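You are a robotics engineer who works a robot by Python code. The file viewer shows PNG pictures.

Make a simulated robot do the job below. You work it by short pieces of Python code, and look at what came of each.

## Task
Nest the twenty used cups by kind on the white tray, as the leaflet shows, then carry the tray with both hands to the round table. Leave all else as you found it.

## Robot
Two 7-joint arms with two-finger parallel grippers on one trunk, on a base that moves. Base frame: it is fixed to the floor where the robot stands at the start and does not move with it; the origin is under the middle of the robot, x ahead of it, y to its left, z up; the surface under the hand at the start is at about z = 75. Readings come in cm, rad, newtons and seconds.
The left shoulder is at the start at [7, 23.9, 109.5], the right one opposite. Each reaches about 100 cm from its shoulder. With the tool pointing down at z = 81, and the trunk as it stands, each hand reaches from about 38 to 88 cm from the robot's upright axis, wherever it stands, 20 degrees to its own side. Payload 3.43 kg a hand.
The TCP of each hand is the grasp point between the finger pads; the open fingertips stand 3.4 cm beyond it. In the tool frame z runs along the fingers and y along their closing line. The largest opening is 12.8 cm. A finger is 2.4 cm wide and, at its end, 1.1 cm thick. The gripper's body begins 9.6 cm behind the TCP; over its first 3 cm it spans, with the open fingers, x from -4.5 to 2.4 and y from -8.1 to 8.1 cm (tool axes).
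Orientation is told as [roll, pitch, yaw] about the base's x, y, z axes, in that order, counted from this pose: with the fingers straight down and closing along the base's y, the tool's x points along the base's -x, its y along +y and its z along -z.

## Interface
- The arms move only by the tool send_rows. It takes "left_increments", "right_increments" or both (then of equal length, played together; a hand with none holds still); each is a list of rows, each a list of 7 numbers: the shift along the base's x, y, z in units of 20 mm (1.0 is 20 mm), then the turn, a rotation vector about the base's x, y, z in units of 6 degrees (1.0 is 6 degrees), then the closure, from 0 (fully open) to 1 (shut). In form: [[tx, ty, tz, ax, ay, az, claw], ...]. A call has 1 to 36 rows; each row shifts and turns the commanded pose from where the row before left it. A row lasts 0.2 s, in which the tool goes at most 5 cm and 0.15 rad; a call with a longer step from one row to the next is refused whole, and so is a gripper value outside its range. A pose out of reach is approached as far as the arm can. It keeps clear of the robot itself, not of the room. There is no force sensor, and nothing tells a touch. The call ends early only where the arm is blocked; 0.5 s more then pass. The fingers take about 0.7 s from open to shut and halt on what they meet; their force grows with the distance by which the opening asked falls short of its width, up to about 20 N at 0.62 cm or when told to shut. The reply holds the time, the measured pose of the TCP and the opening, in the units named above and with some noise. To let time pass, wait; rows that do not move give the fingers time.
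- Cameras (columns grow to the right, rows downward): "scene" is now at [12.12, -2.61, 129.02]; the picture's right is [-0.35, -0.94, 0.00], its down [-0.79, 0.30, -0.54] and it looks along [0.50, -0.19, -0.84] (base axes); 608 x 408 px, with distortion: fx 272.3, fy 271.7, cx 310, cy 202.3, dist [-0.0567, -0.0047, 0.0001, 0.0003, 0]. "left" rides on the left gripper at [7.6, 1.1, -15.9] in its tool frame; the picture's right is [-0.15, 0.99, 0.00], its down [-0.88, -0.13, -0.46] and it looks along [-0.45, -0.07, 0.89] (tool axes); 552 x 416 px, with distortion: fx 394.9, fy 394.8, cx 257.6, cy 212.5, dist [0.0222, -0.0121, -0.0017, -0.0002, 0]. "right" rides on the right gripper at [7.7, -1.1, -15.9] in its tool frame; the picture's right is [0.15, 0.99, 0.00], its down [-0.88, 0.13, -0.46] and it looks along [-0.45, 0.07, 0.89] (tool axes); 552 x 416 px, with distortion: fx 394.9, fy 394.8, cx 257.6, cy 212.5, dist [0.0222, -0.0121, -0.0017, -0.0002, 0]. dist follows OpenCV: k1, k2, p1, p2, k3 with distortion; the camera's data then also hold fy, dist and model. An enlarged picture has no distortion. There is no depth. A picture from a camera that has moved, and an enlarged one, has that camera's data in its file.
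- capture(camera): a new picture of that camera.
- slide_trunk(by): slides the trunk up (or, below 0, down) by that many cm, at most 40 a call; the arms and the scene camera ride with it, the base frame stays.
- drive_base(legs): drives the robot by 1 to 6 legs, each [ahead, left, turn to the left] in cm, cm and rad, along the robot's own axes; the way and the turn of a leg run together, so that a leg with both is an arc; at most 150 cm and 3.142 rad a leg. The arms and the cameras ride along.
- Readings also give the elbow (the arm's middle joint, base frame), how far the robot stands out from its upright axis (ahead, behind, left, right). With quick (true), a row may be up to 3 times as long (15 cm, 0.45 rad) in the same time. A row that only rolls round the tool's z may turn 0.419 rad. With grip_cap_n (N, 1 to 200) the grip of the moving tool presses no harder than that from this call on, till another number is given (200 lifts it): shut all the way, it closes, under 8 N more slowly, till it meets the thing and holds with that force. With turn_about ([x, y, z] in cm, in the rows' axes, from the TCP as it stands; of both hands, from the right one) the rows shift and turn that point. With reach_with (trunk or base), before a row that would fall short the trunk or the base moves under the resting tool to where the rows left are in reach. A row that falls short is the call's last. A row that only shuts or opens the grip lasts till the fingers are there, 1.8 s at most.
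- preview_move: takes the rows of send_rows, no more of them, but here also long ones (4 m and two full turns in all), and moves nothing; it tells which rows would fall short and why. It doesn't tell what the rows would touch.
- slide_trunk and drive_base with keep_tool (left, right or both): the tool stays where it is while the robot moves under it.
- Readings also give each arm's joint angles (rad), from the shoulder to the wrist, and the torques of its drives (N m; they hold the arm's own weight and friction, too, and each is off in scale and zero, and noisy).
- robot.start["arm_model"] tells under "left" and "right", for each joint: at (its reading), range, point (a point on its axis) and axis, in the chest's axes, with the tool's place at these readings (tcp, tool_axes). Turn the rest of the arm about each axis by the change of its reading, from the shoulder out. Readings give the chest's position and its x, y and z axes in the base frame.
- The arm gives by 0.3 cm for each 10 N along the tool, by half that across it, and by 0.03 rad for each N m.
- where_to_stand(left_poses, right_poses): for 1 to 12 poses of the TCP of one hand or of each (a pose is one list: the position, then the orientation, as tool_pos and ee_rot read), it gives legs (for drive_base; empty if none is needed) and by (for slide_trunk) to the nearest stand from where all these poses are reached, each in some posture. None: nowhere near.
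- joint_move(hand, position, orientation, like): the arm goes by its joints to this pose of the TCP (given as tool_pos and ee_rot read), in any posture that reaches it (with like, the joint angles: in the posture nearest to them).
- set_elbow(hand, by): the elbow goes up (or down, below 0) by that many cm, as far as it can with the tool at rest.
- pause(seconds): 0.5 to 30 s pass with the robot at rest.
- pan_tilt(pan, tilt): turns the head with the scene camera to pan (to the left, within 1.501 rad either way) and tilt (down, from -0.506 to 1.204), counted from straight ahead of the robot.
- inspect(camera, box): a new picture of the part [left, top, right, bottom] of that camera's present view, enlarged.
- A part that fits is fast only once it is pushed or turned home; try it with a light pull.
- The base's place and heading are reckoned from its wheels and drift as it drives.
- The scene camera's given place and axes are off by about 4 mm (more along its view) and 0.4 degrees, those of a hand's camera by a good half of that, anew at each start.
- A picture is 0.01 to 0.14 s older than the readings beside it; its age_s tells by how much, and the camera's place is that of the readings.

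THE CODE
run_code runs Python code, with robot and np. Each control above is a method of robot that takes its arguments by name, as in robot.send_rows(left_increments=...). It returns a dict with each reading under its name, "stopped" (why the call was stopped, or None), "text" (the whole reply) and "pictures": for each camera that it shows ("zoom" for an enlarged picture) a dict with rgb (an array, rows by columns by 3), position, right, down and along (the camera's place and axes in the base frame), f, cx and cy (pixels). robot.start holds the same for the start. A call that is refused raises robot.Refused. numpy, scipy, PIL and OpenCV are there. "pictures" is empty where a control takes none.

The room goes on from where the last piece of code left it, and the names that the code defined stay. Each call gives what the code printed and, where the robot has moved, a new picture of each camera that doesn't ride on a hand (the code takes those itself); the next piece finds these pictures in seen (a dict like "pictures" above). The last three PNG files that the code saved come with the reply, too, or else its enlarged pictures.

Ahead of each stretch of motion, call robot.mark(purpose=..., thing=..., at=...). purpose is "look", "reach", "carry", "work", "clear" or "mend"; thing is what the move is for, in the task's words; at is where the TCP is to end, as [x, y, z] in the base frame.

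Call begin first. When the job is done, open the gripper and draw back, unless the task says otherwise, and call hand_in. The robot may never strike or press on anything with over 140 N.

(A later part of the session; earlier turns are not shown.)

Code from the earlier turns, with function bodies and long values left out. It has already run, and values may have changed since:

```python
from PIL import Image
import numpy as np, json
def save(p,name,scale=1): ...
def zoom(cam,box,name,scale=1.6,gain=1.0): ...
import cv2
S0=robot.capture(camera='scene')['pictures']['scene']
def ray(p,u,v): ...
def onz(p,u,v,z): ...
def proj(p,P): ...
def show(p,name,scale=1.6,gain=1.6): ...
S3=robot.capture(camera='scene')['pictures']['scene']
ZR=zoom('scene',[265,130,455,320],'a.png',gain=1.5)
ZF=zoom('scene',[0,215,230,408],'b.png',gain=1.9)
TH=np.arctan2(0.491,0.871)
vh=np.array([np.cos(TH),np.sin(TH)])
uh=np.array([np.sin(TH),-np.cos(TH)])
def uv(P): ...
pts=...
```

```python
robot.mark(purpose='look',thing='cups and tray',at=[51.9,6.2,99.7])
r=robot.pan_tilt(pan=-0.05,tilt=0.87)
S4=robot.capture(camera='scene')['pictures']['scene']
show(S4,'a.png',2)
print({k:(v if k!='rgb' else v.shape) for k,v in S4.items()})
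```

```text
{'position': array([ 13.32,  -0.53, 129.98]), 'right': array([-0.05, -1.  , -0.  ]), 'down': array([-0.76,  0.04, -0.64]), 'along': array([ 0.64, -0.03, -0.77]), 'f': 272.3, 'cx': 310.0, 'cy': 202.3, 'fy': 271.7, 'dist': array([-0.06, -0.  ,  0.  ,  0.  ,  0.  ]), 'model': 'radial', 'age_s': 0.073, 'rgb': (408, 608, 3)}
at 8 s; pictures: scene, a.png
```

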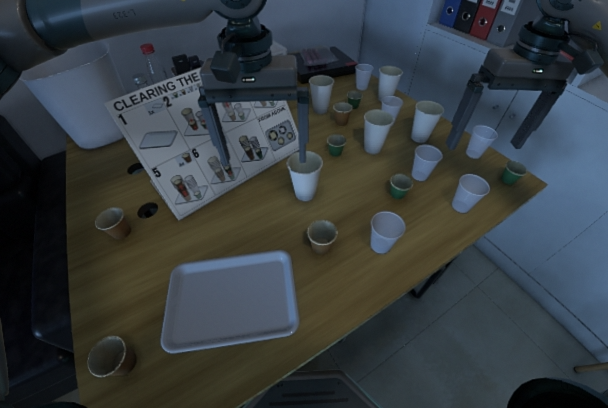

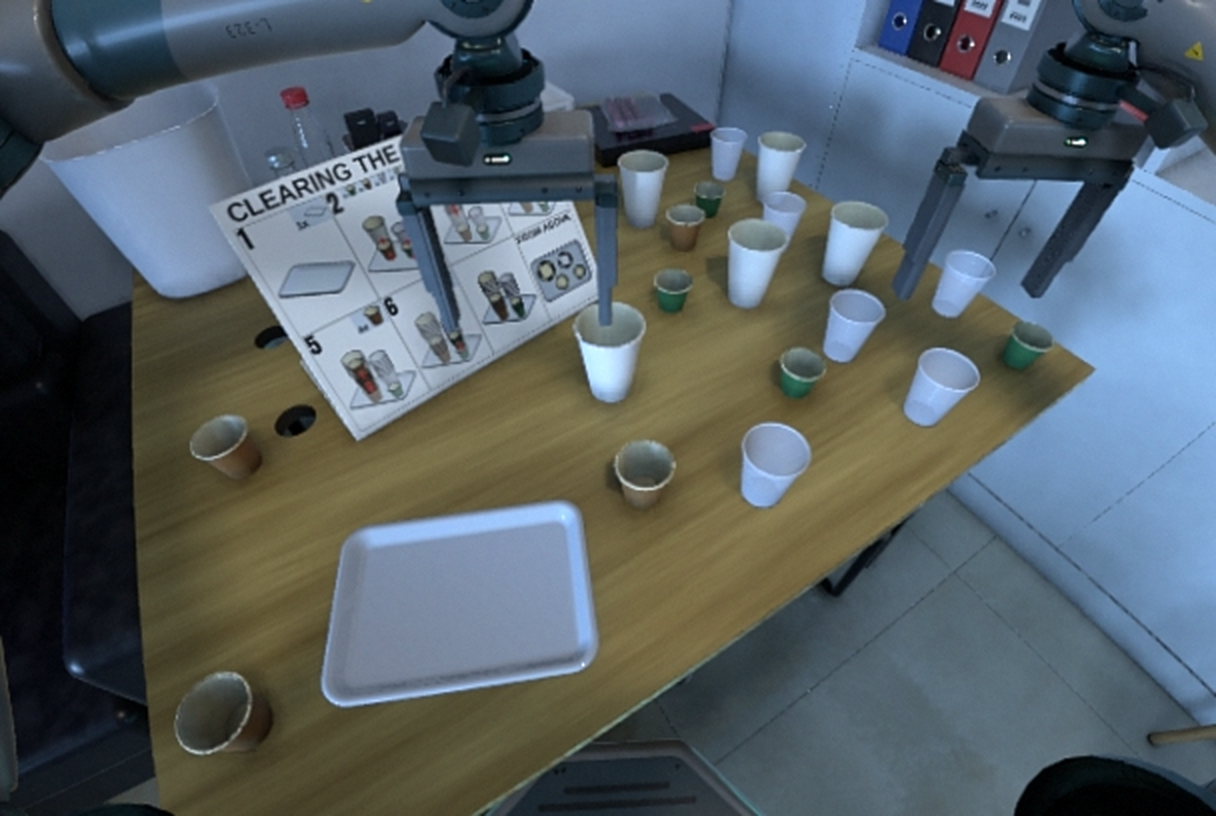

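```python
from scipy.optimize import least_squares
from scipy import ndimage as ndi
KIND=dict(W=dict(H=13.5,R=4.5,r=2.9),C=dict(H=9.5,R=4.0,r=2.6),B=dict(H=7.5,R=3.5,r=2.4),G=dict(H=6.0,R=3.1,r=2.2))
Z0=75.0
# front-bottom point and rim centre in the 2x picture
obs2=dict(W1=((612,402),(609,325)),W2=((745,307),(757,236)),W3=((838,286),(858,217)),W4=((641,228),(643,162)),W5=((770,205),(781,143)),
 C1=((760,506),(776,449)),C2=((918,425),(947,370)),C3=((838,361),(856,307)),C4=((945,317),(969,266)),C5=((778,252),(783,203)),C6=((722,180),(728,136)),
 B1=((642,508),(645,464)),B2=((245,478),(220,438)),B3=((248,748),(214,713)),B4=((682,251),(685,214)),
 G1=((795,398),(802,364)),G2=((671,312),(672,279)),G3=((1015,369),(1031,335)),G4=((708,217),(709,189)))
cups={}
for n,(b,t) in obs2.items():
    k=KIND[n[0]]
    Pb=onz(S4,b[0]/2,b[1]/2,75); d=Pb[:2]-S4['position'][:2]; d/=np.linalg.norm(d); c=Pb[:2]+d*k['r']
    o,dr=ray(S4,t[0]/2,t[1]/2); s=((c-o[:2])@dr[:2])/(dr[:2]@dr[:2]); H=(o+s*dr)[2]-75
    cups[n]=c; print(n,c,uv(c),round(H,1))
```

```text
W1 [62.84 -1.82] [32.44 53.85] 11.0
W2 [ 81.11 -24.21] [60.92 58.77] 10.8
W3 [ 85.56 -41.11] [77.83 54.34] 10.9
W4 [104.35  -8.98] [59.07 86.49] 11.1
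W5 [111.33 -35.33] [85.45 79.63] 10.9
C1 [ 45.7  -19.33] [39.29 30.32] 7.6
C2 [ 55.86 -43.12] [64.99 27.49] 7.9
C3 [ 68.2  -35.66] [64.55 41.9 ] 7.8
C4 [ 76.76 -56.19] [86.64 39.27] 7.9
C5 [ 95.29 -33.02] [75.56 66.8 ] 7.8
C6 [121.29 -27.36] [83.4  92.23] 8.0
B1 [46.3  -4.82] [26.94 37.97] 5.4
B2 [51.59 45.33] [-14.15  67.2 ] 5.2
B3 [21.39 34.92] [-19.91  35.78] 3.6
B4 [ 96.2  -15.73] [60.94 76.08] 5.8
G1 [ 61.34 -27.31] [53.91 40.02] 4.2
G2 [ 79.88 -11.93] [49.62 63.72] 4.6
G3 [ 64.7  -61.78] [85.59 26.03] 4.6
G4 [106.82 -22.07] [71.68 82.21] 4.4
at 8 s; pictures: none, as the robot has not moved
```

```python
KIND=dict(W=dict(H=11.2,R=4.0,r=2.6),C=dict(H=8.0,R=3.5,r=2.3),B=dict(H=6.0,R=3.1,r=2.2),G=dict(H=5.0,R=2.7,r=1.9))
BEAD=0.11
def circ(c,R,n=48,a0=0,a1=2*np.pi,end=False):
    a=np.linspace(a0,a1,n,endpoint=end); return np.stack([c[0]+R*np.cos(a),c[1]+R*np.sin(a),np.full(n,c[2])],1)
def cup_edges(p,x,y,z0,H,R,r,parts='rsb'):
    """image points and outward normals of the cup's outline; labels"""
    o=np.array(p['position'],float); out=[];nor=[];lab=[]
    if 'r' in parts:
        P=circ([x,y,z0+H-BEAD],R-BEAD,72); q=proj(p,P)
        t=np.roll(q,-1,0)-np.roll(q,1,0); n=np.stack([t[:,1],-t[:,0]],1); n/=np.linalg.norm(n,axis=1)[:,None]
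        n*=np.sign(((q-q.mean(0))*n).sum(1))[:,None]
        dep=(P-o)@np.array(p['along'])
        out.append(q+n*(BEAD*p['f']/dep)[:,None]); nor.append(n); lab+=['r']*72
    Rt=R-2*BEAD
    # tangent angle of the cone
    d=o[:2]-np.array([x,y]); D=np.linalg.norm(d); ph=np.arctan2(d[1],d[0]); rz=r+(Rt-r)*(o[2]-z0)/H
    cs=rz/D
    if abs(cs)<0.97:
        al=np.arccos(cs)
        if 's' in parts:
            for s in (1,-1):
                a=ph+s*al; h=np.linspace(0.06,0.7,14); rr=r+(Rt-r)*h
                P=np.stack([x+rr*np.cos(a),y+rr*np.sin(a),z0+h*H],1); q=proj(p,P); t=q[-1]-q[0]; n=np.array([t[1],-t[0]])/np.linalg.norm(t)
                n*=np.sign((q.mean(0)-proj(p,[x,y,z0+0.4*H])[0])@n)
                out.append(q); nor.append(np.tile(n,(14,1))); lab+=['s']*14
        if 'b' in parts:
            P=circ([x,y,z0],r,20,ph-al*0.95,ph+al*0.95,True); q=proj(p,P); t=np.gradient(q,axis=0); n=np.stack([t[:,1],-t[:,0]],1); n/=np.linalg.norm(n,axis=1)[:,None]
            n*=np.sign(((q-proj(p,[x,y,z0]))*n).sum(1))[:,None]
            out.append(q); nor.append(n); lab+=['b']*20
    return np.vstack(out),np.vstack(nor),np.array(lab)
def box_for(p,P,margin=1.25,minw=None):
    q=proj(p,P); c=(q.min(0)+q.max(0))/2; h=(q.max(0)-q.min(0))/2*margin
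    Hh,Ww=p['rgb'].shape[:2]; w=max(h[0],h[1]*Ww/Hh,(minw or Ww/6)/2); h=np.array([w,w*Hh/Ww])
    b=np.r_[c-h,c+h]; return [int(max(0,b[0])),int(max(0,b[1])),int(min(Ww,b[2])),int(min(Hh,b[3]))]
def cup_pts(c,k,z0=None):
    z0=Z0 if z0 is None else z0
    return np.vstack([circ([c[0],c[1],z0],k['r'],16),circ([c[0],c[1],z0+k['H']],k['R'],16)])
ZS={}
for n,c in cups.items():
    ZS[n]=robot.inspect(camera='scene',box=box_for(S4,cup_pts(c,KIND[n[0]])))['pictures']['zoom']
def tile(ims,cols,name,size=None):
    ims=[np.array(Image.fromarray(i).resize(size,Image.LANCZOS)) if size else i for i in ims]
    while len(ims)%cols: ims.append(np.zeros_like(ims[0]))
    Image.fromarray(np.vstack([np.hstack(ims[i:i+cols]) for i in range(0,len(ims),cols)])).save(name)
def over(p,qs,gain=1.7,col=(255,0,0)):
    im=np.ascontiguousarray(np.clip(p['rgb'].astype(float)*gain,0,255).astype(np.uint8))
    for q in np.atleast_2d(qs):
        if np.all(np.abs(q)<5000): cv2.circle(im,(int(round(q[0]*8)),int(round(q[1]*8))),9,col,-1,cv2.LINE_AA,3)
    return im
tile([over(ZS[n],cup_edges(ZS[n],*cups[n],Z0,**KIND[n[0]])[0]) for n in cups],4,'a.png',(400,270))
```

```text
at 8 s; pictures: a.png
```

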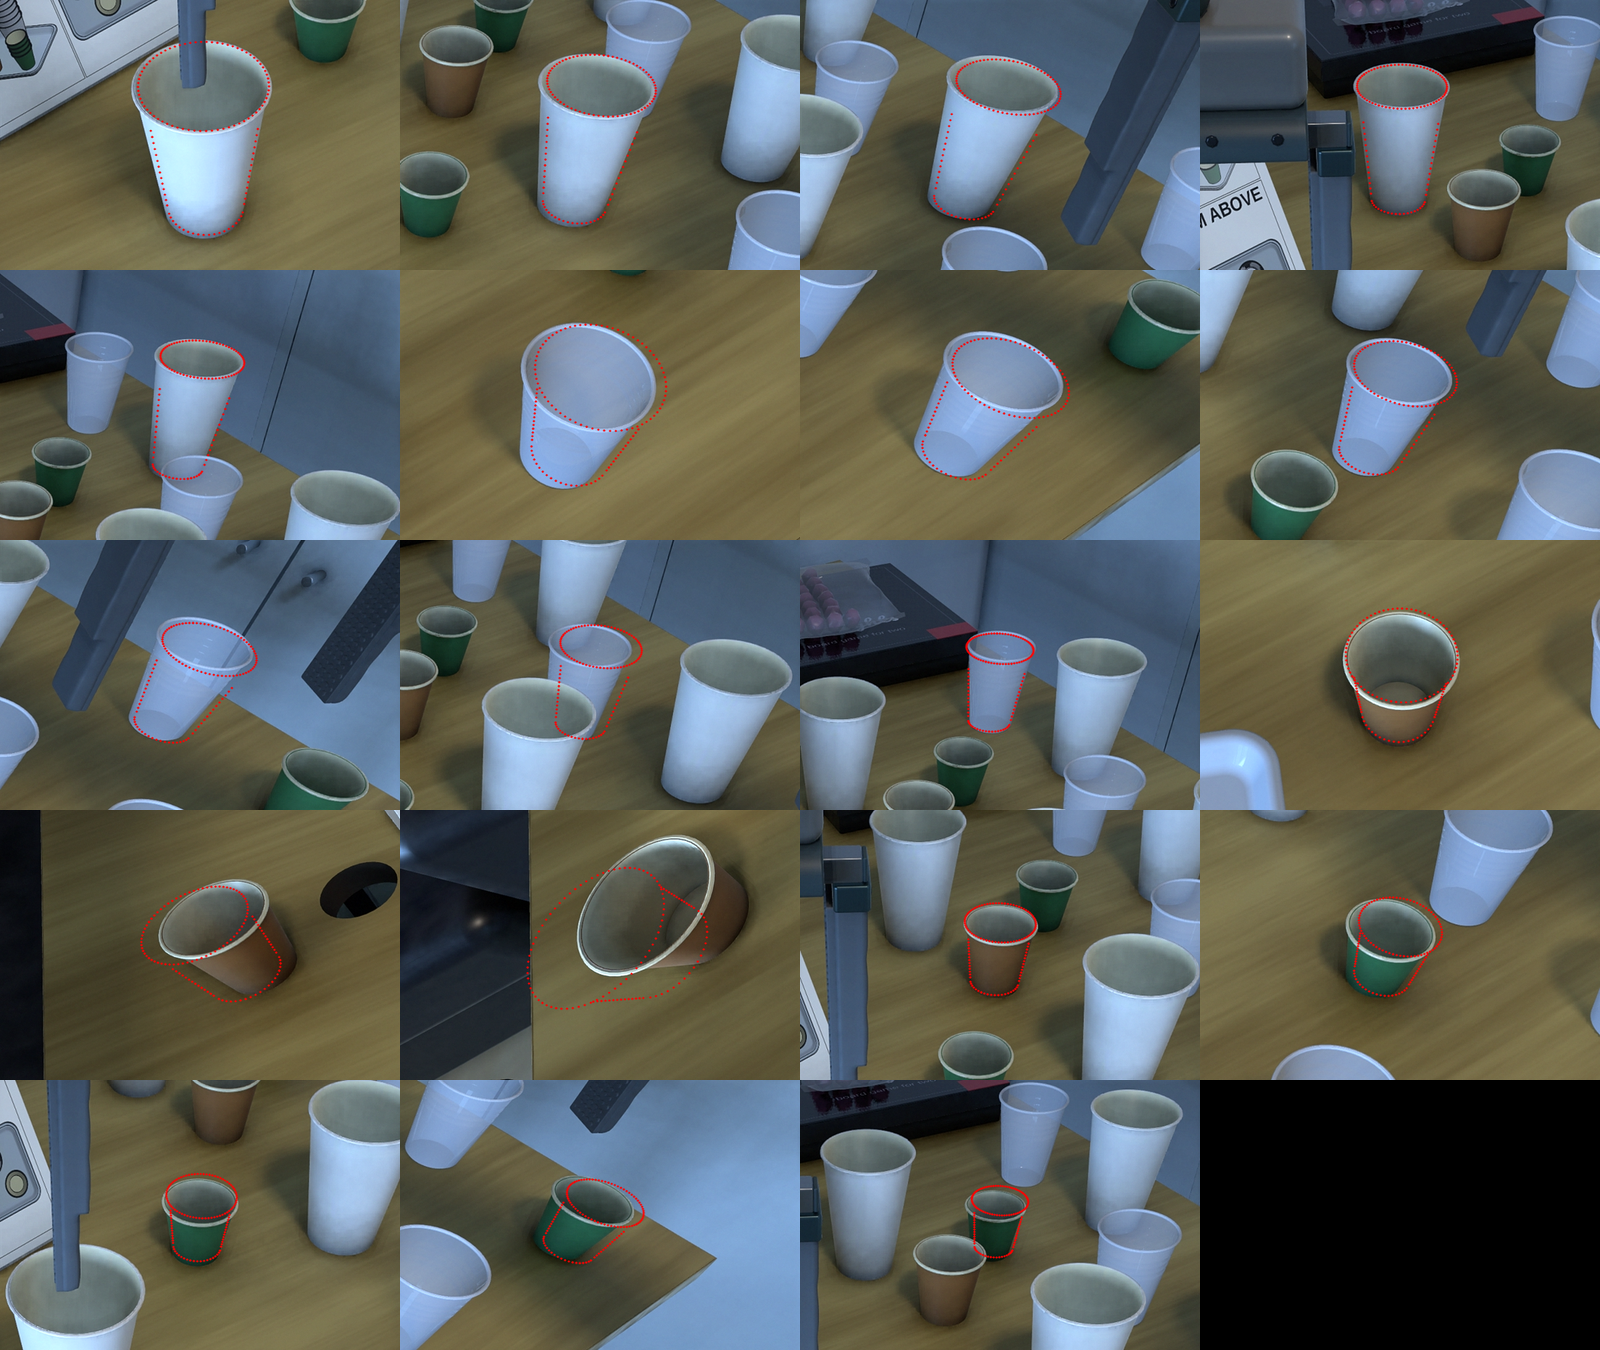

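```python
def grads(p,sig=1.2):
    key='_g%.1f'%sig
    if key not in p:
        I=np.sqrt(p['rgb'].astype(float)+4)*12
        p[key]=[np.stack([ndi.gaussian_filter(I[...,c],sig,order=o) for c in range(3)],-1) for o in ((0,1),(1,0))]
    return p[key]
def samp(A,q):
    m=q.reshape(-1,1,2).astype(np.float32)
    out=[]
    for i in range(0,len(m),30000): out.append(cv2.remap(A.astype(np.float32),m[i:i+30000,:,0],m[i:i+30000,:,1],cv2.INTER_LINEAR,borderValue=0).reshape(-1,A.shape[-1]))
    return np.vstack(out).reshape(q.shape[:-1]+(A.shape[-1],))
def gnorm(p,q,n,lab,sig):
    gx,gy=grads(p,sig)
    key='_G%.1f'%sig
    if key not in p: p[key]=(gx.astype(np.float32),gy.astype(np.float32))
    gx,gy=p[key]
    g=samp(gx,q)*n[...,0:1]+samp(gy,q)*n[...,1:2]
    mag=np.linalg.norm(g,axis=-1)/np.sqrt(3); sg=-g.mean(-1)
    isr=(lab=='r').reshape(lab.shape+(1,)*(mag.ndim-1))
    return np.where(isr,np.maximum(sg,0.25*mag*(sg<0)),mag)
def find_edges(p,q,n,lab,w,sig=1.2):
    s=np.linspace(-w,w,int(2*w*3)+1)
    Q=q[:,None,:]+s[None,:,None]*n[:,None,:]
    m=gnorm(p,Q,np.broadcast_to(n[:,None,:],Q.shape),lab,sig)
    mw=m*np.exp(-0.5*(s/(w*0.9))**2)
    i=np.clip(mw.argmax(1),1,len(s)-2); k=np.arange(len(q))
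    for _ in range(3):
        i=np.clip(i+np.where(m[k,i+1]>m[k,i],1,np.where(m[k,i-1]>m[k,i],-1,0)),1,len(s)-2)
    a,b,c=m[k,i-1],m[k,i],m[k,i+1]; den=a-2*b+c
    off=np.where(den<-1e-9,0.5*(a-c)/np.minimum(den,-1e-9),0).clip(-1,1)
    d=s[i]+off*(s[1]-s[0]); Hh,Ww=p['rgb'].shape[:2]
    ok=(b>0.7)&(i>1)&(i<len(s)-2)&(q[:,0]>3)&(q[:,1]>3)&(q[:,0]<Ww-4)&(q[:,1]<Hh-4)
    return q+d[:,None]*n, ok*np.minimum(b/3,1)
def coarse(p,c,z0,k,rng=2.5,step=0.25,parts='rsb',sig=2.5):
    q0,n,lab=cup_edges(p,c[0],c[1],z0,**k,parts=parts)
    qx=cup_edges(p,c[0]+.05,c[1],z0,**k,parts=parts)[0]; qy=cup_edges(p,c[0],c[1]+.05,z0,**k,parts=parts)[0]
    if qx.shape!=q0.shape or qy.shape!=q0.shape:
        return coarse(p,c,z0,k,rng,step,'r',sig)
    g=np.arange(-rng,rng+1e-6,step); X,Y=[a.ravel() for a in np.meshgrid(g,g)]
    Q=q0[:,None,:]+(qx-q0)[:,None,:]/.05*X[None,:,None]+(qy-q0)[:,None,:]/.05*Y[None,:,None]
    m=gnorm(p,Q,np.broadcast_to(n[:,None,:],Q.shape),lab,sig); sc=np.sqrt(np.minimum(m,5)).mean(0); i=sc.argmax()
    return np.array([c[0]+X[i],c[1]+Y[i]]),sc[i]
def fit_cup(views,c,z0,k,free=(),ws=(8,5,3,2),parts='rsb'):
    par=dict(x=c[0],y=c[1],z0=z0,**k); names=['x','y']+list(free)
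    for w in ws:
        T=[]
        for p in views:
            pp=parts
            q,n,lab=cup_edges(p,**par,parts=pp)
            if len(q)==72: pp='r'
            e,wt=find_edges(p,q,n,lab,w); T.append((p,e,n,wt,pp))
        def res(v):
            d=dict(par); d.update(zip(names,v)); out=[]
            for p,e,n,wt,pp in T:
                q=cup_edges(p,**d,parts=pp)[0]
                if len(q)!=len(e): q=np.vstack([q,e[len(q):]])
                out.append(((q-e)*n).sum(1)*wt)
            return np.concatenate(out)
        s=least_squares(res,[par[n] for n in names],loss='cauchy',f_scale=max(0.6,w/4))
        par.update(zip(names,s.x))
    rr=res(s.x); wt=np.concatenate([t[3] for t in T])
    par['inl']=float(np.mean((np.abs(rr)<1.0*wt)&(wt>0)))
    return par
KIND['G']['H']=4.5; KIND['W']['R']=4.15; KIND['W']['H']=11.0;KIND['W']['r']=2.8; KIND['B']['H']=5.8
fits={}
for n in cups:
    k=KIND[n[0]]
    c,sc=coarse(ZS[n],cups[n],Z0,k,rng=3.5,step=.25)
    f=fit_cup([ZS[n]],c,Z0,k,free=('H','R','r'),ws=(8,6,4,3,2,2)); fits[n]=f
    print(n,{a:round(b,2) for a,b in f.items()})
def pk(f): return {a:f[a] for a in ('x','y','z0','H','R','r')}
tile([over(ZS[n],cup_edges(ZS[n],**pk(fits[n]))[0]) for n in cups],4,'a.png',(400,270))
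```

```text
W1 {'x': np.float64(62.62), 'y': np.float64(-1.69), 'z0': 75.0, 'H': np.float64(11.3), 'R': np.float64(4.28), 'r': np.float64(2.68), 'inl': 0.91}
W2 {'x': np.float64(80.8), 'y': np.float64(-23.74), 'z0': 75.0, 'H': np.float64(11.3), 'R': np.float64(4.27), 'r': np.float64(2.68), 'inl': 0.95}
W3 {'x': np.float64(85.72), 'y': np.float64(-40.63), 'z0': 75.0, 'H': np.float64(11.32), 'R': np.float64(4.29), 'r': np.float64(2.67), 'inl': 0.91}
W4 {'x': np.float64(104.2), 'y': np.float64(-8.92), 'z0': 75.0, 'H': np.float64(11.31), 'R': np.float64(4.28), 'r': np.float64(2.68), 'inl': 0.97}
W5 {'x': np.float64(111.14), 'y': np.float64(-34.94), 'z0': 75.0, 'H': np.float64(11.32), 'R': np.float64(4.28), 'r': np.float64(2.68), 'inl': 0.93}
C1 {'x': np.float64(45.55), 'y': np.float64(-18.57), 'z0': 75.0, 'H': np.float64(8.27), 'R': np.float64(3.59), 'r': np.float64(2.3), 'inl': 0.97}
C2 {'x': np.float64(56.15), 'y': np.float64(-42.61), 'z0': 75.0, 'H': np.float64(8.31), 'R': np.float64(3.59), 'r': np.float64(2.29), 'inl': 1.0}
C3 {'x': np.float64(68.08), 'y': np.float64(-35.06), 'z0': 75.0, 'H': np.float64(8.32), 'R': np.float64(3.59), 'r': np.float64(2.29), 'inl': 0.98}
C4 {'x': np.float64(77.04), 'y': np.float64(-55.76), 'z0': 75.0, 'H': np.float64(8.36), 'R': np.float64(3.58), 'r': np.float64(2.28), 'inl': 0.99}
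C5 {'x': np.float64(94.92), 'y': np.float64(-31.87), 'z0': 75.0, 'H': np.float64(8.31), 'R': np.float64(3.58), 'r': np.float64(2.28), 'inl': 0.79}
C6 {'x': np.float64(120.93), 'y': np.float64(-27.39), 'z0': 75.0, 'H': np.float64(8.38), 'R': np.float64(3.59), 'r': np.float64(2.25), 'inl': 0.99}
B1 {'x': np.float64(46.24), 'y': np.float64(-4.81), 'z0': 75.0, 'H': np.float64(5.58), 'R': np.float64(3.25), 'r': np.float64(2.21), 'inl': 0.82}
B2 {'x': np.float64(52.01), 'y': np.float64(44.26), 'z0': 75.0, 'H': np.float64(6.06), 'R': np.float64(3.24), 'r': np.float64(2.12), 'inl': 0.99}
B3 {'x': np.float64(22.76), 'y': np.float64(32.96), 'z0': 75.0, 'H': np.float64(6.08), 'R': np.float64(3.25), 'r': np.float64(2.12), 'inl': 0.88}
B4 {'x': np.float64(95.64), 'y': np.float64(-15.68), 'z0': 75.0, 'H': np.float64(6.1), 'R': np.float64(3.24), 'r': np.float64(2.1), 'inl': 0.98}
G1 {'x': np.float64(61.18), 'y': np.float64(-26.64), 'z0': 75.0, 'H': np.float64(4.85), 'R': np.float64(2.93), 'r': np.float64(1.87), 'inl': 0.98}
G2 {'x': np.float64(79.26), 'y': np.float64(-11.76), 'z0': 75.0, 'H': np.float64(4.86), 'R': np.float64(2.93), 'r': np.float64(1.86), 'inl': 1.0}
G3 {'x': np.float64(65.15), 'y': np.float64(-61.1), 'z0': 75.0, 'H': np.float64(4.73), 'R': np.float64(2.84), 'r': np.float64(1.88), 'inl': 0.87}
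G4 {'x': np.float64(106.03), 'y': np.float64(-21.53), 'z0': 75.0, 'H': np.float64(4.87), 'R': np.float64(2.94), 'r': np.float64(1.84), 'inl': 0.9}
at 8 s; pictures: a.png
```

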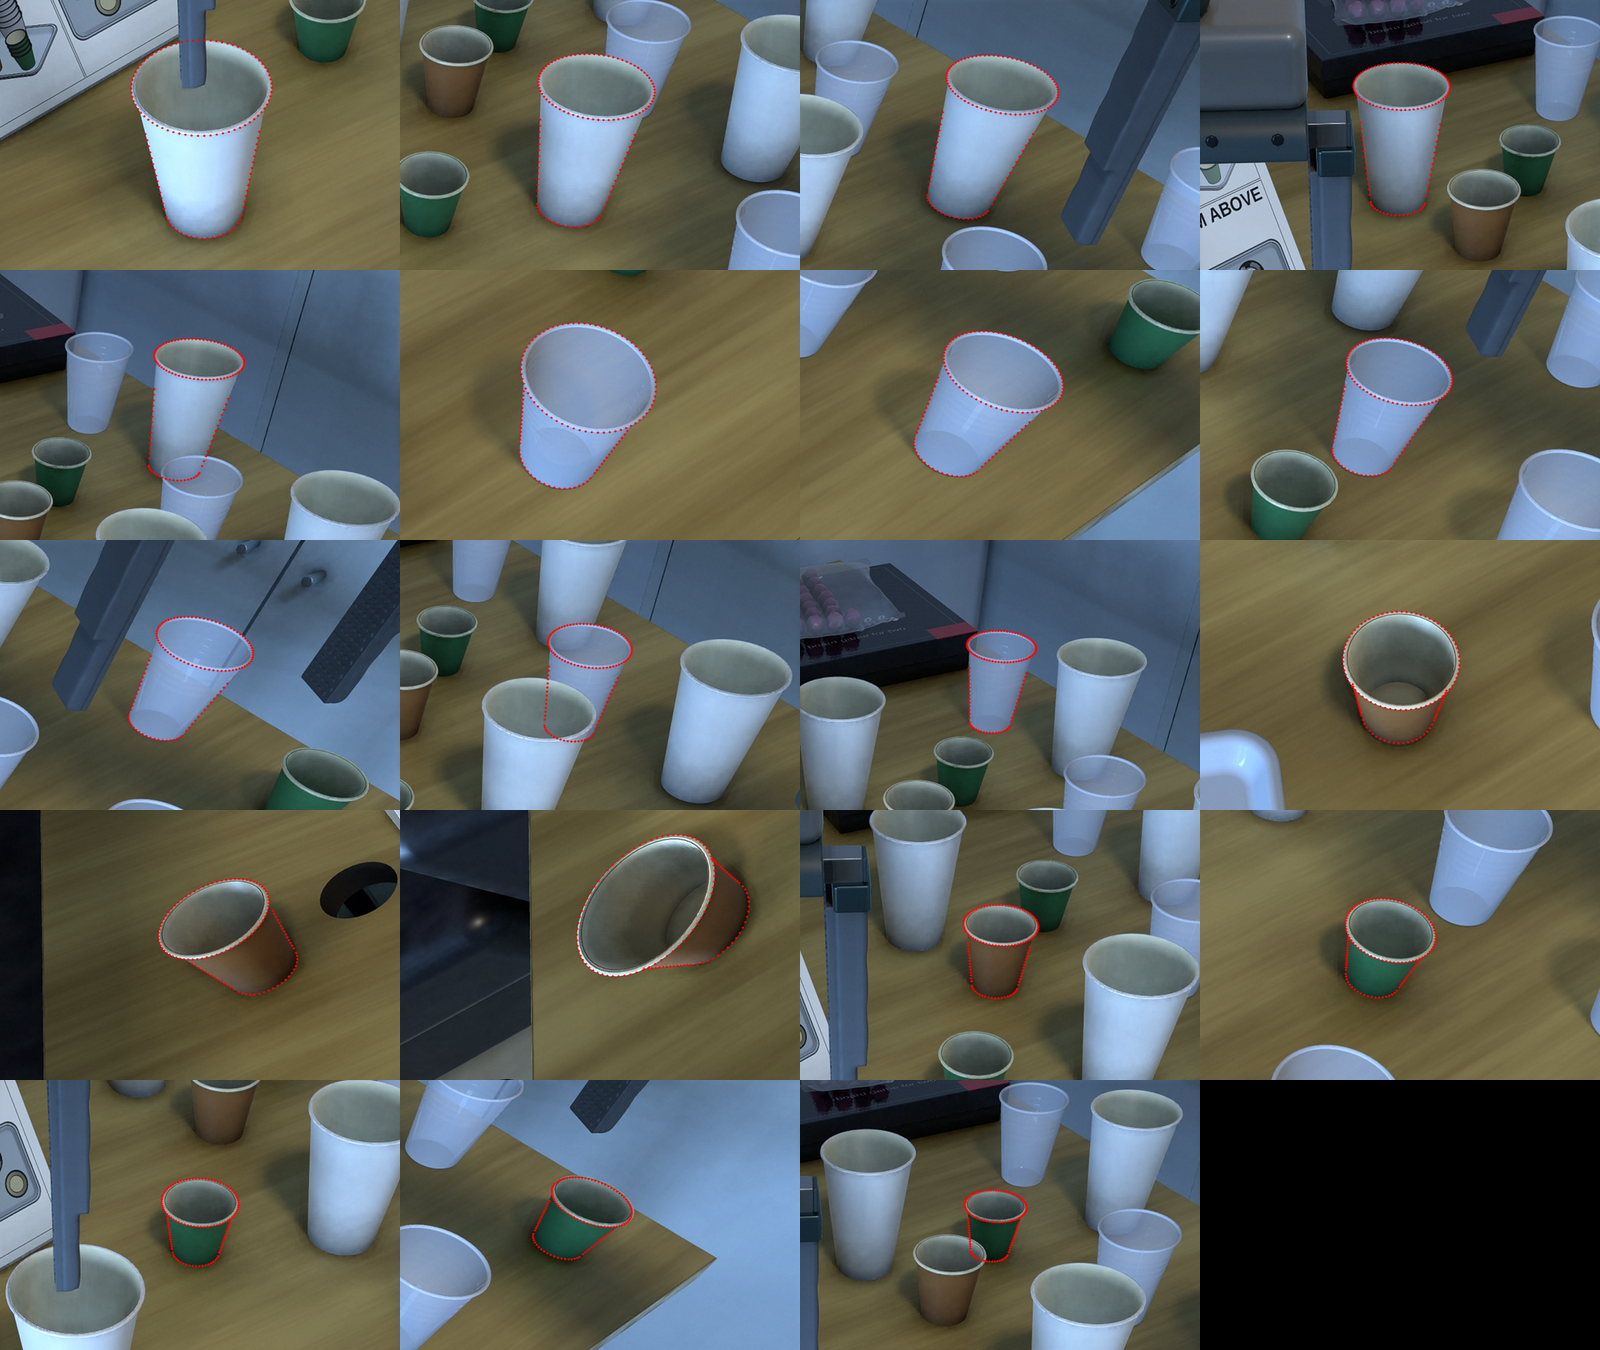

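```python
KIND=dict(W=dict(H=11.3,R=4.28,r=2.68),C=dict(H=8.31,R=3.59,r=2.29),B=dict(H=6.07,R=3.25,r=2.12),G=dict(H=4.86,R=2.93,r=1.86))
for n in cups:
    f=fit_cup([ZS[n]],(fits[n]['x'],fits[n]['y']),Z0,KIND[n[0]],ws=(6,4,3,2)); cups[n]=np.array([f['x'],f['y']])
HV={}; ims=[]
HP={c:robot.capture(camera=c)['pictures'][c] for c in ('left','right')}
for cam,n in [('left','W1'),('left','B1'),('right','C2'),('right','C3'),('right','G1'),('right','C1')]:
    k=KIND[n[0]]
    p=robot.inspect(camera=cam,box=box_for(HP[cam],cup_pts(cups[n],k),1.4))['pictures']['zoom']; HV[n]=p
    c,sc=coarse(p,cups[n],Z0,k,rng=2,step=.15)
    f=fit_cup([p],c,Z0,k,ws=(10,6,4,3,2)); f2=fit_cup([p],c,Z0,k,free=('z0',),ws=(10,6,4,3,2))
    print(cam,n,cups[n],'hand',np.array([f['x'],f['y']])-cups[n],f['inl'],'free z',np.array([f2['x'],f2['y']])-cups[n],round(f2['z0'],2),f2['inl'])
    ims.append(over(p,cup_edges(p,**pk(f2))[0]))
tile(ims,3,'a.png')
```

```text
left W1 [62.61 -1.69] hand [-0.52  0.78] 0.5 free z [-0.34  0.68] 74.47 0.8833333333333333
left B1 [45.91 -4.78] hand [-0.22  0.76] 0.2833333333333333 free z [-0.26  0.57] 74.23 0.725
right C2 [ 56.15 -42.61] hand [-0.03  1.01] 0.5166666666666667 free z [0.02 0.97] 74.66 0.8166666666666667
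right C3 [ 68.09 -35.07] hand [-0.1   0.96] 0.6333333333333333 free z [0.04 0.98] 74.71 0.9333333333333333
right G1 [ 61.17 -26.64] hand [0.05 0.78] 0.55 free z [0.16 0.88] 74.64 0.825
right C1 [ 45.53 -18.56] hand [0.   0.84] 0.325 free z [0.01 0.99] 74.69 0.49166666666666664
at 8 s; pictures: a.png
```

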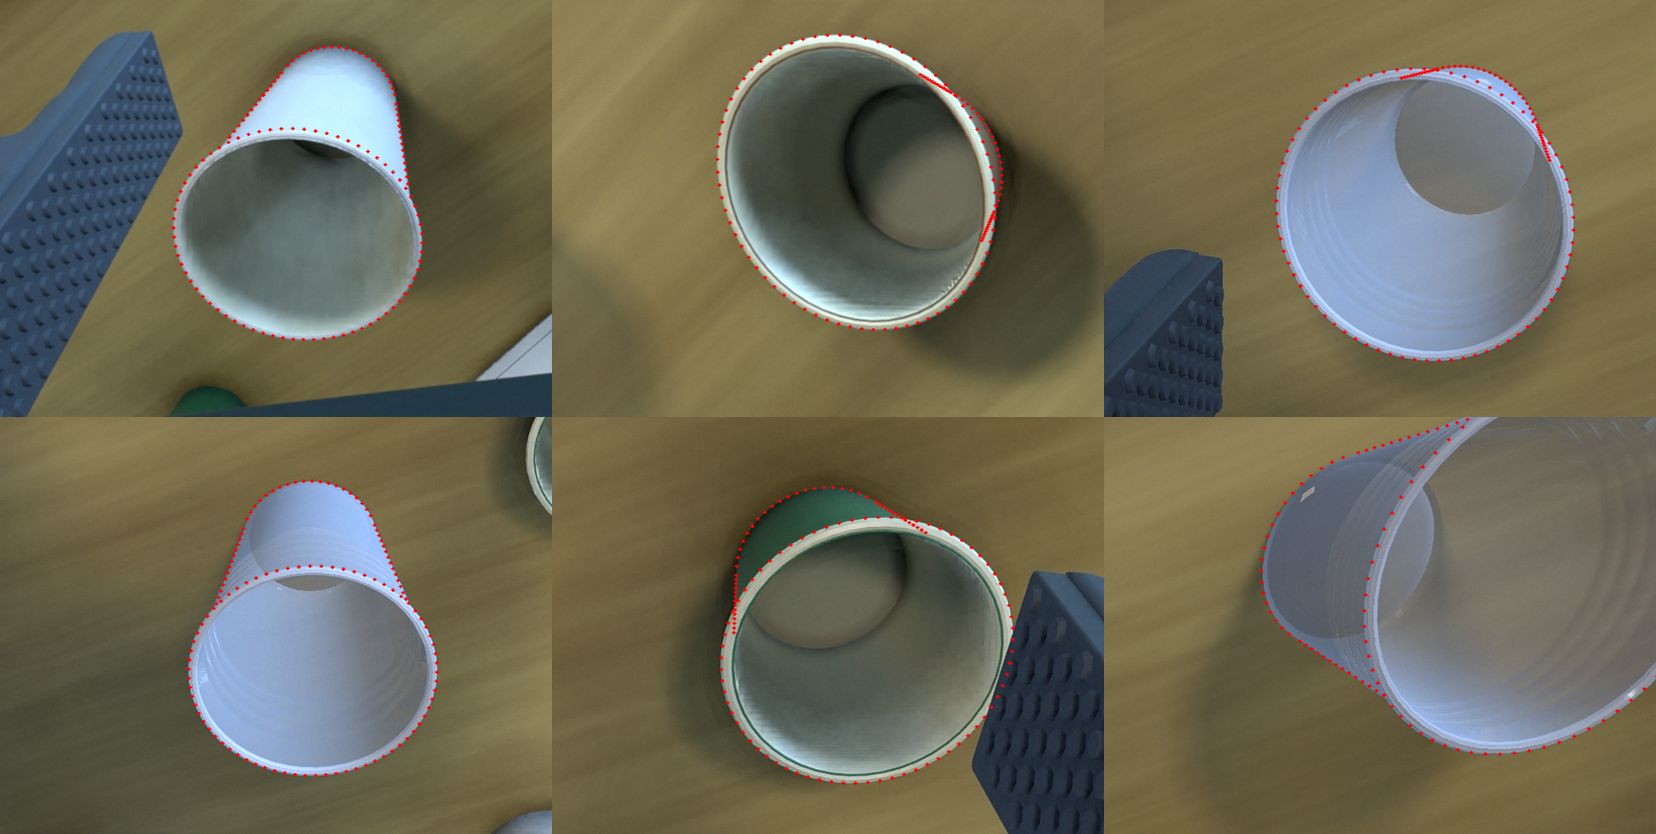

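```python
ZB=zoom('scene',[230,325,400,408],'a.png',gain=2.2)
ZST=zoom('scene',[310,230,500,360],'b.png',gain=2.4)
ZT=zoom('scene',[150,240,312,362],'c.png',gain=1.5,scale=2)
for z in (ZB,ZST,ZT): print(z['f'],z['cx'],z['cy'])
```

```text
930.6 286.0 -376.7
799.4 8.7 -81.7
858.6 565.2 -119.5
at 8 s; pictures: a.png, b.png, c.png
```

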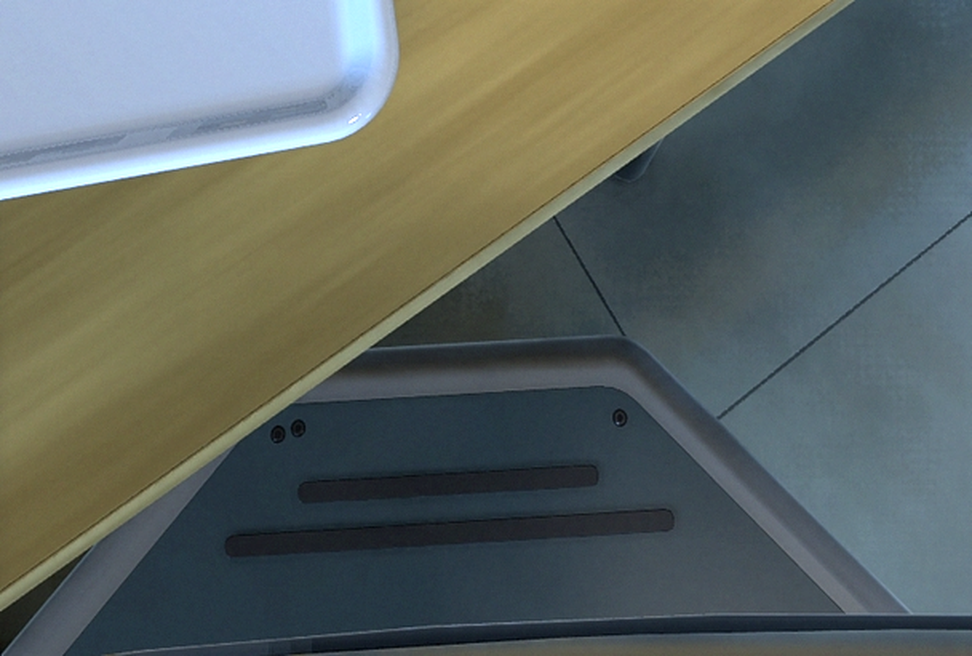

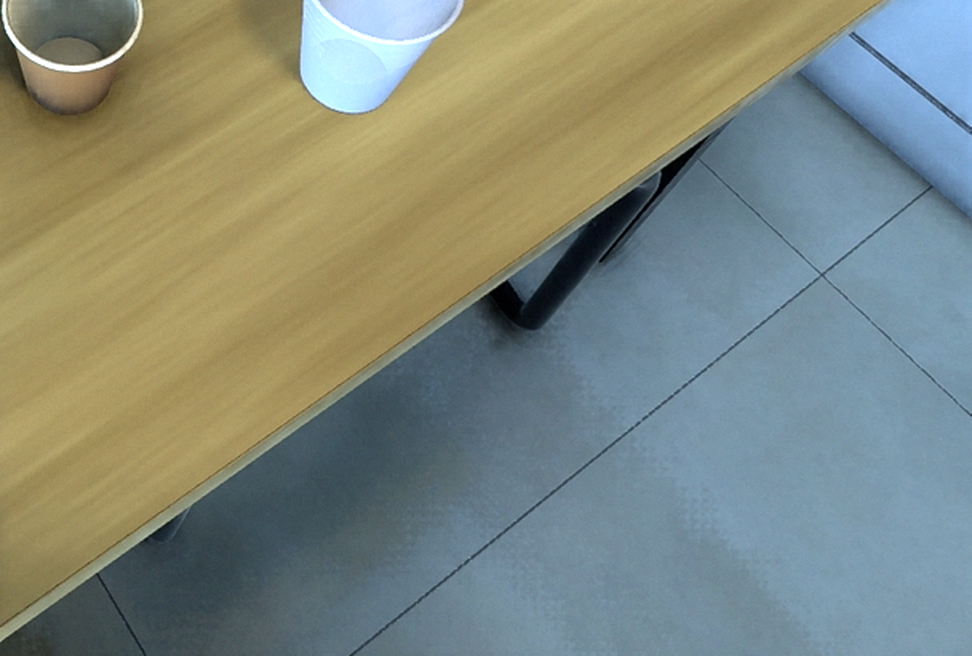

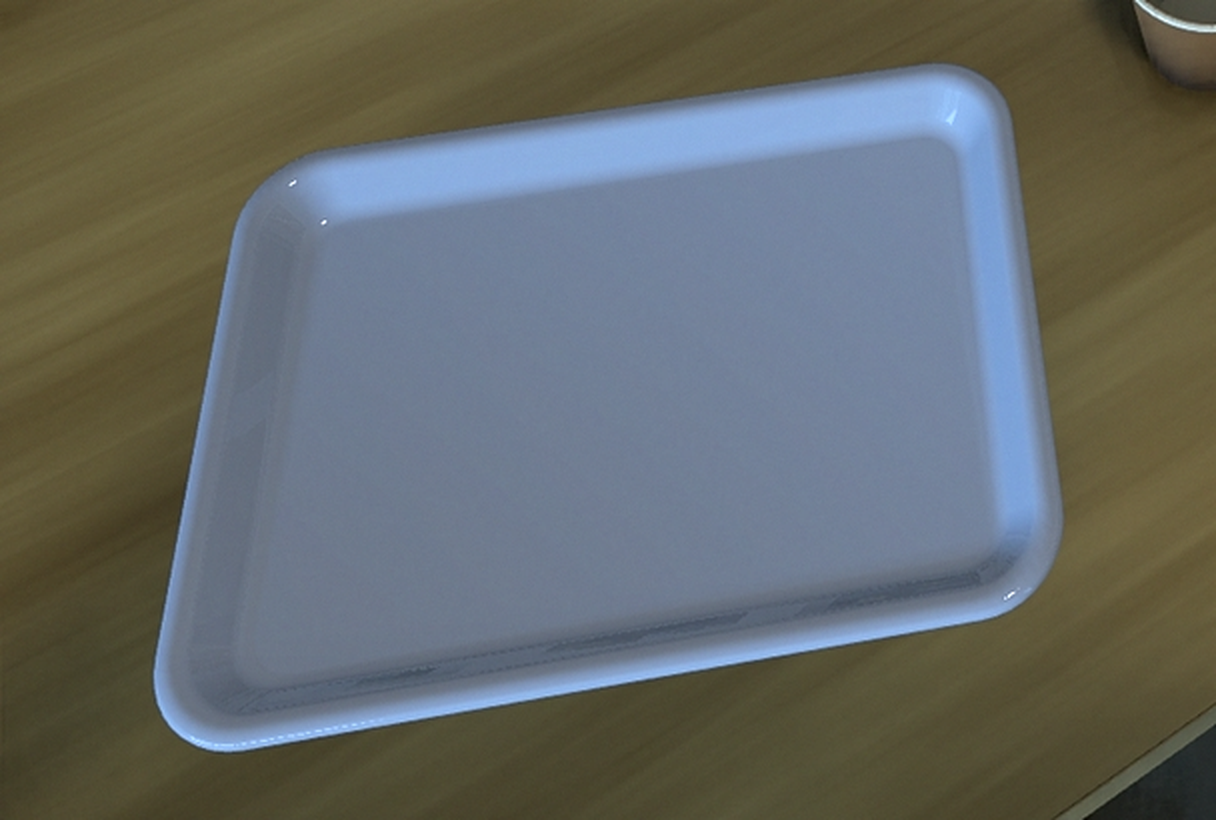

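```python
for n,q in dict(c=(630,336),front=(380,347),ch=(910,612),chL=(10,650)).items():
    print(n,[onz(ZB,q[0]/1.6,q[1]/1.6,z)[:2] for z in (0,10,20,30)])
for n,q in dict(f1=(163,543),f2=(530,329),leg=(602,262)).items():
    P=onz(ZST,q[0]/1.6,q[1]/1.6,1); print(n,P,uv(P))
# triangulate stool top corner
def tri(obs):
    A=np.zeros((3,3));b=np.zeros(3)
    for p,u,v in obs:
        o,d=ray(p,u,v); M=np.eye(3)-np.outer(d,d); A+=M;b+=M@o
    return np.linalg.solve(A,b)
# table edges
for n,(p,s,q) in dict(e1=(ZB,1.6,(10,588)),e2=(ZB,1.6,(820,8)),e3=(ZST,1.6,(860,6)),cor=(S4,2,(1093,368)),l1=(S4,2,(160,800)),l2=(S4,2,(133,300)),r1=(S4,2,(750,153)),lf1=(S4,2,(357,440)),lf2=(S4,2,(598,300))).items():
    P=onz(p,q[0]/s,q[1]/s,75); print(n,P,uv(P))
# tray outline
for z in (76.5,77,77.5):
    E={n:np.array([onz(ZT,a/2,b/2,z)[:2] for a,b in qs]) for n,qs in dict(far=[(340,148),(900,67)],right=[(1014,135),(1061,500)],near=[(290,742),(970,623)],left=[(230,255),(158,650)]).items()}
    print(z,{n:(e.round(2).tolist(),np.degrees(np.arctan2(*(e[1]-e[0])[::-1])).round(1)) for n,e in E.items()})
E={n:np.array([onz(ZT,a/2,b/2,75.3)[:2] for a,b in qs]) for n,qs in dict(far=[(360,217),(900,139)],right=[(962,180),(998,500)],near=[(300,678),(950,570)],left=[(305,260),(240,630)]).items()}
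print({n:(e.round(2).tolist(),np.degrees(np.arctan2(*(e[1]-e[0])[::-1])).round(1)) for n,e in E.items()})
# leaflet plan: lines of the tray outline
def L(a,b): return np.cross([*a,1],[*b,1])
top=L((345,260),(660,228)); bot=L((330,553),(635,517)); lef=L((299,310),(290,515)); rig=L((693,275),(680,465))
X=lambda a,b:(np.cross(a,b)[:2]/np.cross(a,b)[2])
src=np.float32([X(top,lef),X(top,rig),X(bot,rig),X(bot,lef)])
Hm=cv2.getPerspectiveTransform(src,np.float32([[-1,1],[1,1],[1,-1],[-1,-1]]))
for n,q in dict(W=(385,354),C=(540,330),B=(454,459),G=(602,437),Wl=(319,360),Wr=(451,348)).items(): print(n,cv2.perspectiveTransform(np.float32([[q]]),Hm)[0,0])
```

```text
c [array([ 30.46, -14.13]), array([ 29.14, -13.08]), array([ 27.82, -12.04]), array([ 26.51, -10.99])]
front [array([30.69,  4.49]), array([29.36,  4.11]), array([28.02,  3.72]), array([26.68,  3.33])]
ch [array([ 13.66, -31.06]), array([ 13.63, -28.71]), array([ 13.61, -26.36]), array([ 13.58, -24.02])]
chL [array([14.7 , 29.46]), array([14.59, 27.16]), array([14.49, 24.85]), array([14.38, 22.54])]
f1 [ 40.61 -15.4    1.  ] [33.36 27.82]
f2 [ 58.26 -54.9    1.  ] [76.43 23.79]
leg [ 64.81 -64.59   1.  ] [88.1  24.74]
e1 [15.28 12.35 75.  ] [-3.26 19.38]
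e2 [ 30.22 -14.33  75.  ] [27.33 19.29]
e3 [ 48.07 -45.81  75.  ] [63.51 19.37]
cor [ 62.99 -72.78  75.  ] [94.33 19.13]
l1 [16.41 39.55 75.  ] [-26.4   33.72]
l2 [86.75 78.42 75.  ] [-25.71 114.08]
r1 [130.83 -35.15  75.  ] [94.87 96.71]
lf1 [55.26 30.83 75.  ] [ 0.28 63.27]
lf2 [81.18 -0.39 75.  ] [40.2  70.52]
76.5 {'far': ([[42.28, 25.15], [44.47, 6.13]], np.float64(-83.4)), 'right': ([[41.61, 2.12], [29.49, 0.79]], np.float64(-173.7)), 'near': ([[24.17, 22.11], [26.25, 3.47]], np.float64(-83.6)), 'left': ([[38.56, 27.81], [26.69, 26.46]], np.float64(-173.5))}
77 {'far': ([[42.01, 24.91], [44.18, 6.07]], np.float64(-83.4)), 'right': ([[41.35, 2.09], [29.34, 0.78]], np.float64(-173.7)), 'near': ([[24.07, 21.9], [26.13, 3.43]], np.float64(-83.6)), 'left': ([[38.32, 27.54], [26.57, 26.21]], np.float64(-173.5))}
77.5 {'far': ([[41.74, 24.67], [43.89, 6.0]], np.float64(-83.4)), 'right': ([[41.08, 2.07], [29.19, 0.76]], np.float64(-173.7)), 'near': ([[23.97, 21.69], [26.01, 3.4]], np.float64(-83.6)), 'left': ([[38.08, 27.28], [26.44, 25.96]], np.float64(-173.5))}
{'far': ([[40.28, 24.41], [42.29, 6.17]], np.float64(-83.7)), 'right': ([[40.62, 3.98], [29.95, 2.74]], np.float64(-173.4)), 'near': ([[26.04, 22.76], [28.02, 4.17]], np.float64(-83.9)), 'left': ([[38.82, 25.89], [27.41, 24.84]], np.float64(-174.8))}
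W [-0.56  0.33]
C [0.23 0.38]
B [-0.18 -0.44]
G [ 0.58 -0.41]
Wl [-0.89  0.34]
Wr [-0.23  0.33]
at 8 s; pictures: none, as the robot has not moved
```

```python
from scipy.spatial.transform import Rotation as Rot, Slerp
R0=np.diag([-1.,1,-1])
def R_of(e): return Rot.from_euler('xyz',e).as_matrix()@R0
def e_of(R): return Rot.from_matrix(R@R0.T).as_euler('xyz')
def Rz(a): c,s=np.cos(a),np.sin(a); return np.array([[c,-s,0],[s,c,0],[0,0,1]])
def tool_R(psi,th,flip=True):
    psi,th=np.radians([psi,th])
    z=np.array([np.sin(th)*np.cos(psi),np.sin(th)*np.sin(psi),-np.cos(th)]); y=np.array([-np.sin(psi),np.cos(psi),0])*(-1 if flip else 1)
    return np.stack([np.cross(y,z),y,z],1)
AM={h:{k:np.array(v) for k,v in robot.start['arm_model'][h].items()} for h in ('left','right')}
def rod(a,t):
    K=np.array([[0,-a[2],a[1]],[a[2],0,-a[0]],[-a[1],a[0],0]]); return np.eye(3)+np.sin(t)*K+(1-np.cos(t))*K@K
for h in AM: AM[h]['axis']=AM[h]['axis']/np.linalg.norm(AM[h]['axis'],axis=1)[:,None]
def fk(h,q):
    m=AM[h]; R=np.eye(3); t=np.zeros(3); P=[];A=[]
    for i in range(7):
        P.append(R@m['point'][i]+t); A.append(R@m['axis'][i])
        Ri=rod(m['axis'][i],q[i]-m['at'][i]); t=t+R@(m['point'][i]-Ri@m['point'][i]); R=R@Ri
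    return R@m['tcp']+t, R@m['tool_axes'].T, np.array(P), np.array(A)
def ik(h,p,R,q0,it=60,wn=0.05):
    m=AM[h]; lo,hi=m['range'].T; q=np.array(q0,float); mid=(lo+hi)/2
    for i in range(it):
        pp,RR,P,A=fk(h,q); e=np.r_[(p-pp)/30,Rot.from_matrix(R@RR.T).as_rotvec()]
        J=np.vstack([np.cross(A,pp-P).T/30,A.T])
        Ji=J.T@np.linalg.inv(J@J.T+1e-3*np.eye(6))
        x=(q-mid)/((hi-lo)/2); g=-x**5*(wn if i<it-12 else 0)*4
        dq=Ji@e+(np.eye(7)-Ji@J)@g
        dq*=min(1,0.4/max(np.abs(dq).max(),1e-9)); q=np.clip(q+dq,lo,hi)
    pp,RR,P,A=fk(h,q)
    return q,np.linalg.norm(p-pp),np.linalg.norm(Rot.from_matrix(R@RR.T).as_rotvec()),np.min(np.minimum(q-lo,hi-q))
for h in AM:
    P=AM[h]['point']; print(h,np.linalg.norm(P[3]-P[1]),np.linalg.norm(P[5]-P[3]),np.linalg.norm(AM[h]['tcp']-P[5]))
    for q4 in (0.035,0.2,0.4,0.6,2.0,2.51):
        q=AM[h]['at'].copy(); q[3]=q4; PP=fk(h,q)[2]; print('  q4',q4,np.linalg.norm(PP[5]-PP[1]).round(1),end='')
    print()
CUP={n:c+np.array([0,0.9]) for n,c in cups.items()}
TC=np.array([34.1,15.0]); TA=np.radians(6.4)
LAY=dict(W=(-7.1,3.0),C=(2.9,3.4),B=(-2.3,-4.0),G=(7.4,-3.7))
def spot(k,TC,TA): a,b=LAY[k]; return TC+a*np.array([np.sin(TA),-np.cos(TA)])+b*np.array([np.cos(TA),np.sin(TA)])
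SP={k:spot(k,TC,TA) for k in LAY}; print(SP,{k:uv(v) for k,v in SP.items()})
def stand(u,v,rel): return u*uh+v*vh, TH+np.radians(rel)
for st in [(0,0,-29.4),(30,-8,30),(40,-9,30),(40,-9,45),(45,-9,45),(50,-10,45),(45,-9,20)]:
    xy,hd=stand(*st); out=[]
    shR=xy+Rz(hd)[:2,:2]@[7.5,-23.9]; shL=xy+Rz(hd)[:2,:2]@[7.5,23.9]
    print(st,xy,np.degrees(hd).round(),'R',{n:int(np.linalg.norm(c-shR)) for n,c in {**CUP,**SP}.items()},'L',{n:int(np.linalg.norm(c-shL)) for n,c in {**CUP,**SP}.items() if n in ('B1','B2','B3','W1','B','W','C1')})
```

```text
left 42.96827434282182 33.822467384861206 23.600631347487298
  q4 0.035 76.6  q4 0.2 76.8  q4 0.4 76.3  q4 0.6 75.1  q4 2.0 47.5  q4 2.51 31.2
right 42.97055736198916 33.82705130513152 23.60056143399983
  q4 0.035 76.6  q4 0.2 76.8  q4 0.4 76.3  q4 0.6 75.1  q4 2.0 47.5  q4 2.51 31.2
{'W': array([36.29, 22.39]), 'C': array([37.8, 12.5]), 'B': array([29.87, 16.84]), 'G': array([31.25,  7.23])} {'W': array([-1.68, 42.61]), 'C': array([ 7.68, 39.07]), 'B': array([-0.  , 34.29]), 'G': array([ 9.04, 30.77])}
(0, 0, -29.4) [0. 0.] 0.0 R {'W1': 59, 'W2': 73, 'W3': 79, 'W4': 98, 'W5': 104, 'C1': 38, 'C2': 51, 'C3': 61, 'C4': 76, 'C5': 87, 'C6': 113, 'B1': 43, 'B2': 82, 'B3': 59, 'B4': 88, 'G1': 53, 'G2': 72, 'G3': 68, 'G4': 98, 'W': 54, 'C': 47, 'B': 46, 'G': 39} L {'W1': 60, 'C1': 56, 'B1': 47, 'B2': 49, 'B3': 18, 'W': 28, 'B': 23}
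(30, -8, 30) [  7.76 -30.06] 59.0 R {'W1': 46, 'W2': 50, 'W3': 53, 'W4': 77, 'W5': 79, 'C1': 22, 'C2': 24, 'C3': 35, 'C4': 48, 'C5': 62, 'C6': 89, 'B1': 34, 'B2': 83, 'B3': 70, 'B4': 66, 'G1': 30, 'G2': 53, 'G3': 41, 'G4': 75, 'W': 58, 'C': 48, 'B': 52, 'G': 43} L {'W1': 72, 'C1': 54, 'B1': 55, 'B2': 83, 'B3': 55, 'W': 56, 'B': 48}
(40, -9, 30) [ 11.8  -39.26] 59.0 R {'W1': 51, 'W2': 49, 'W3': 49, 'W4': 77, 'W5': 75, 'C1': 28, 'C2': 20, 'C3': 33, 'C4': 42, 'C5': 60, 'C6': 86, 'B1': 42, 'B2': 91, 'B3': 79, 'B4': 66, 'G1': 31, 'G2': 54, 'G3': 32, 'G4': 73, 'W': 67, 'C': 57, 'B': 62, 'G': 52} L {'W1': 70, 'C1': 50, 'B1': 53, 'B2': 87, 'B3': 61, 'W': 59, 'B': 51}
(40, -9, 45) [ 11.8  -39.26] 74.0 R {'W1': 45, 'W2': 46, 'W3': 48, 'W4': 73, 'W5': 74, 'C1': 22, 'C2': 19, 'C3': 31, 'C4': 43, 'C5': 58, 'C6': 85, 'B1': 35, 'B2': 84, 'B3': 73, 'B4': 63, 'G1': 27, 'G2': 50, 'G3': 35, 'G4': 71, 'W': 60, 'C': 50, 'B': 55, 'G': 46} L {'W1': 75, 'C1': 55, 'B1': 59, 'B2': 93, 'B3': 67, 'W': 66, 'B': 57}
(45, -9, 45) [ 14.26 -43.62] 74.0 R {'W1': 48, 'W2': 46, 'W3': 46, 'W4': 73, 'W5': 72, 'C1': 25, 'C2': 16, 'C3': 30, 'C4': 39, 'C5': 56, 'C6': 83, 'B1': 39, 'B2': 88, 'B3': 78, 'B4': 62, 'G1': 27, 'G2': 51, 'G3': 31, 'G4': 70, 'W': 65, 'C': 55, 'B': 60, 'G': 50} L {'W1': 75, 'C1': 53, 'B1': 58, 'B2': 95, 'B3': 70, 'W': 67, 'B': 59}
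(50, -10, 45) [ 15.84 -48.47] 74.0 R {'W1': 51, 'W2': 47, 'W3': 45, 'W4': 74, 'W5': 71, 'C1': 30, 'C2': 16, 'C3': 30, 'C4': 36, 'C5': 56, 'C6': 82, 'B1': 44, 'B2': 93, 'B3': 83, 'B4': 63, 'G1': 29, 'G2': 53, 'G3': 27, 'G4': 70, 'W': 70, 'C': 60, 'B': 65, 'G': 55} L {'W1': 75, 'C1': 53, 'B1': 59, 'B2': 98, 'B3': 74, 'W': 70, 'B': 62}
(45, -9, 20) [ 14.26 -43.62] 49.0 R {'W1': 58, 'W2': 53, 'W3': 50, 'W4': 80, 'W5': 76, 'C1': 36, 'C2': 22, 'C3': 36, 'C4': 39, 'C5': 61, 'C6': 88, 'B1': 50, 'B2': 99, 'B3': 88, 'B4': 70, 'G1': 36, 'G2': 59, 'G3': 28, 'G4': 76, 'W': 75, 'C': 65, 'B': 70, 'G': 61} L {'W1': 65, 'C1': 44, 'B1': 48, 'B2': 84, 'B3': 60, 'W': 57, 'B': 48}
at 8 s; pictures: none, as the robot has not moved
```

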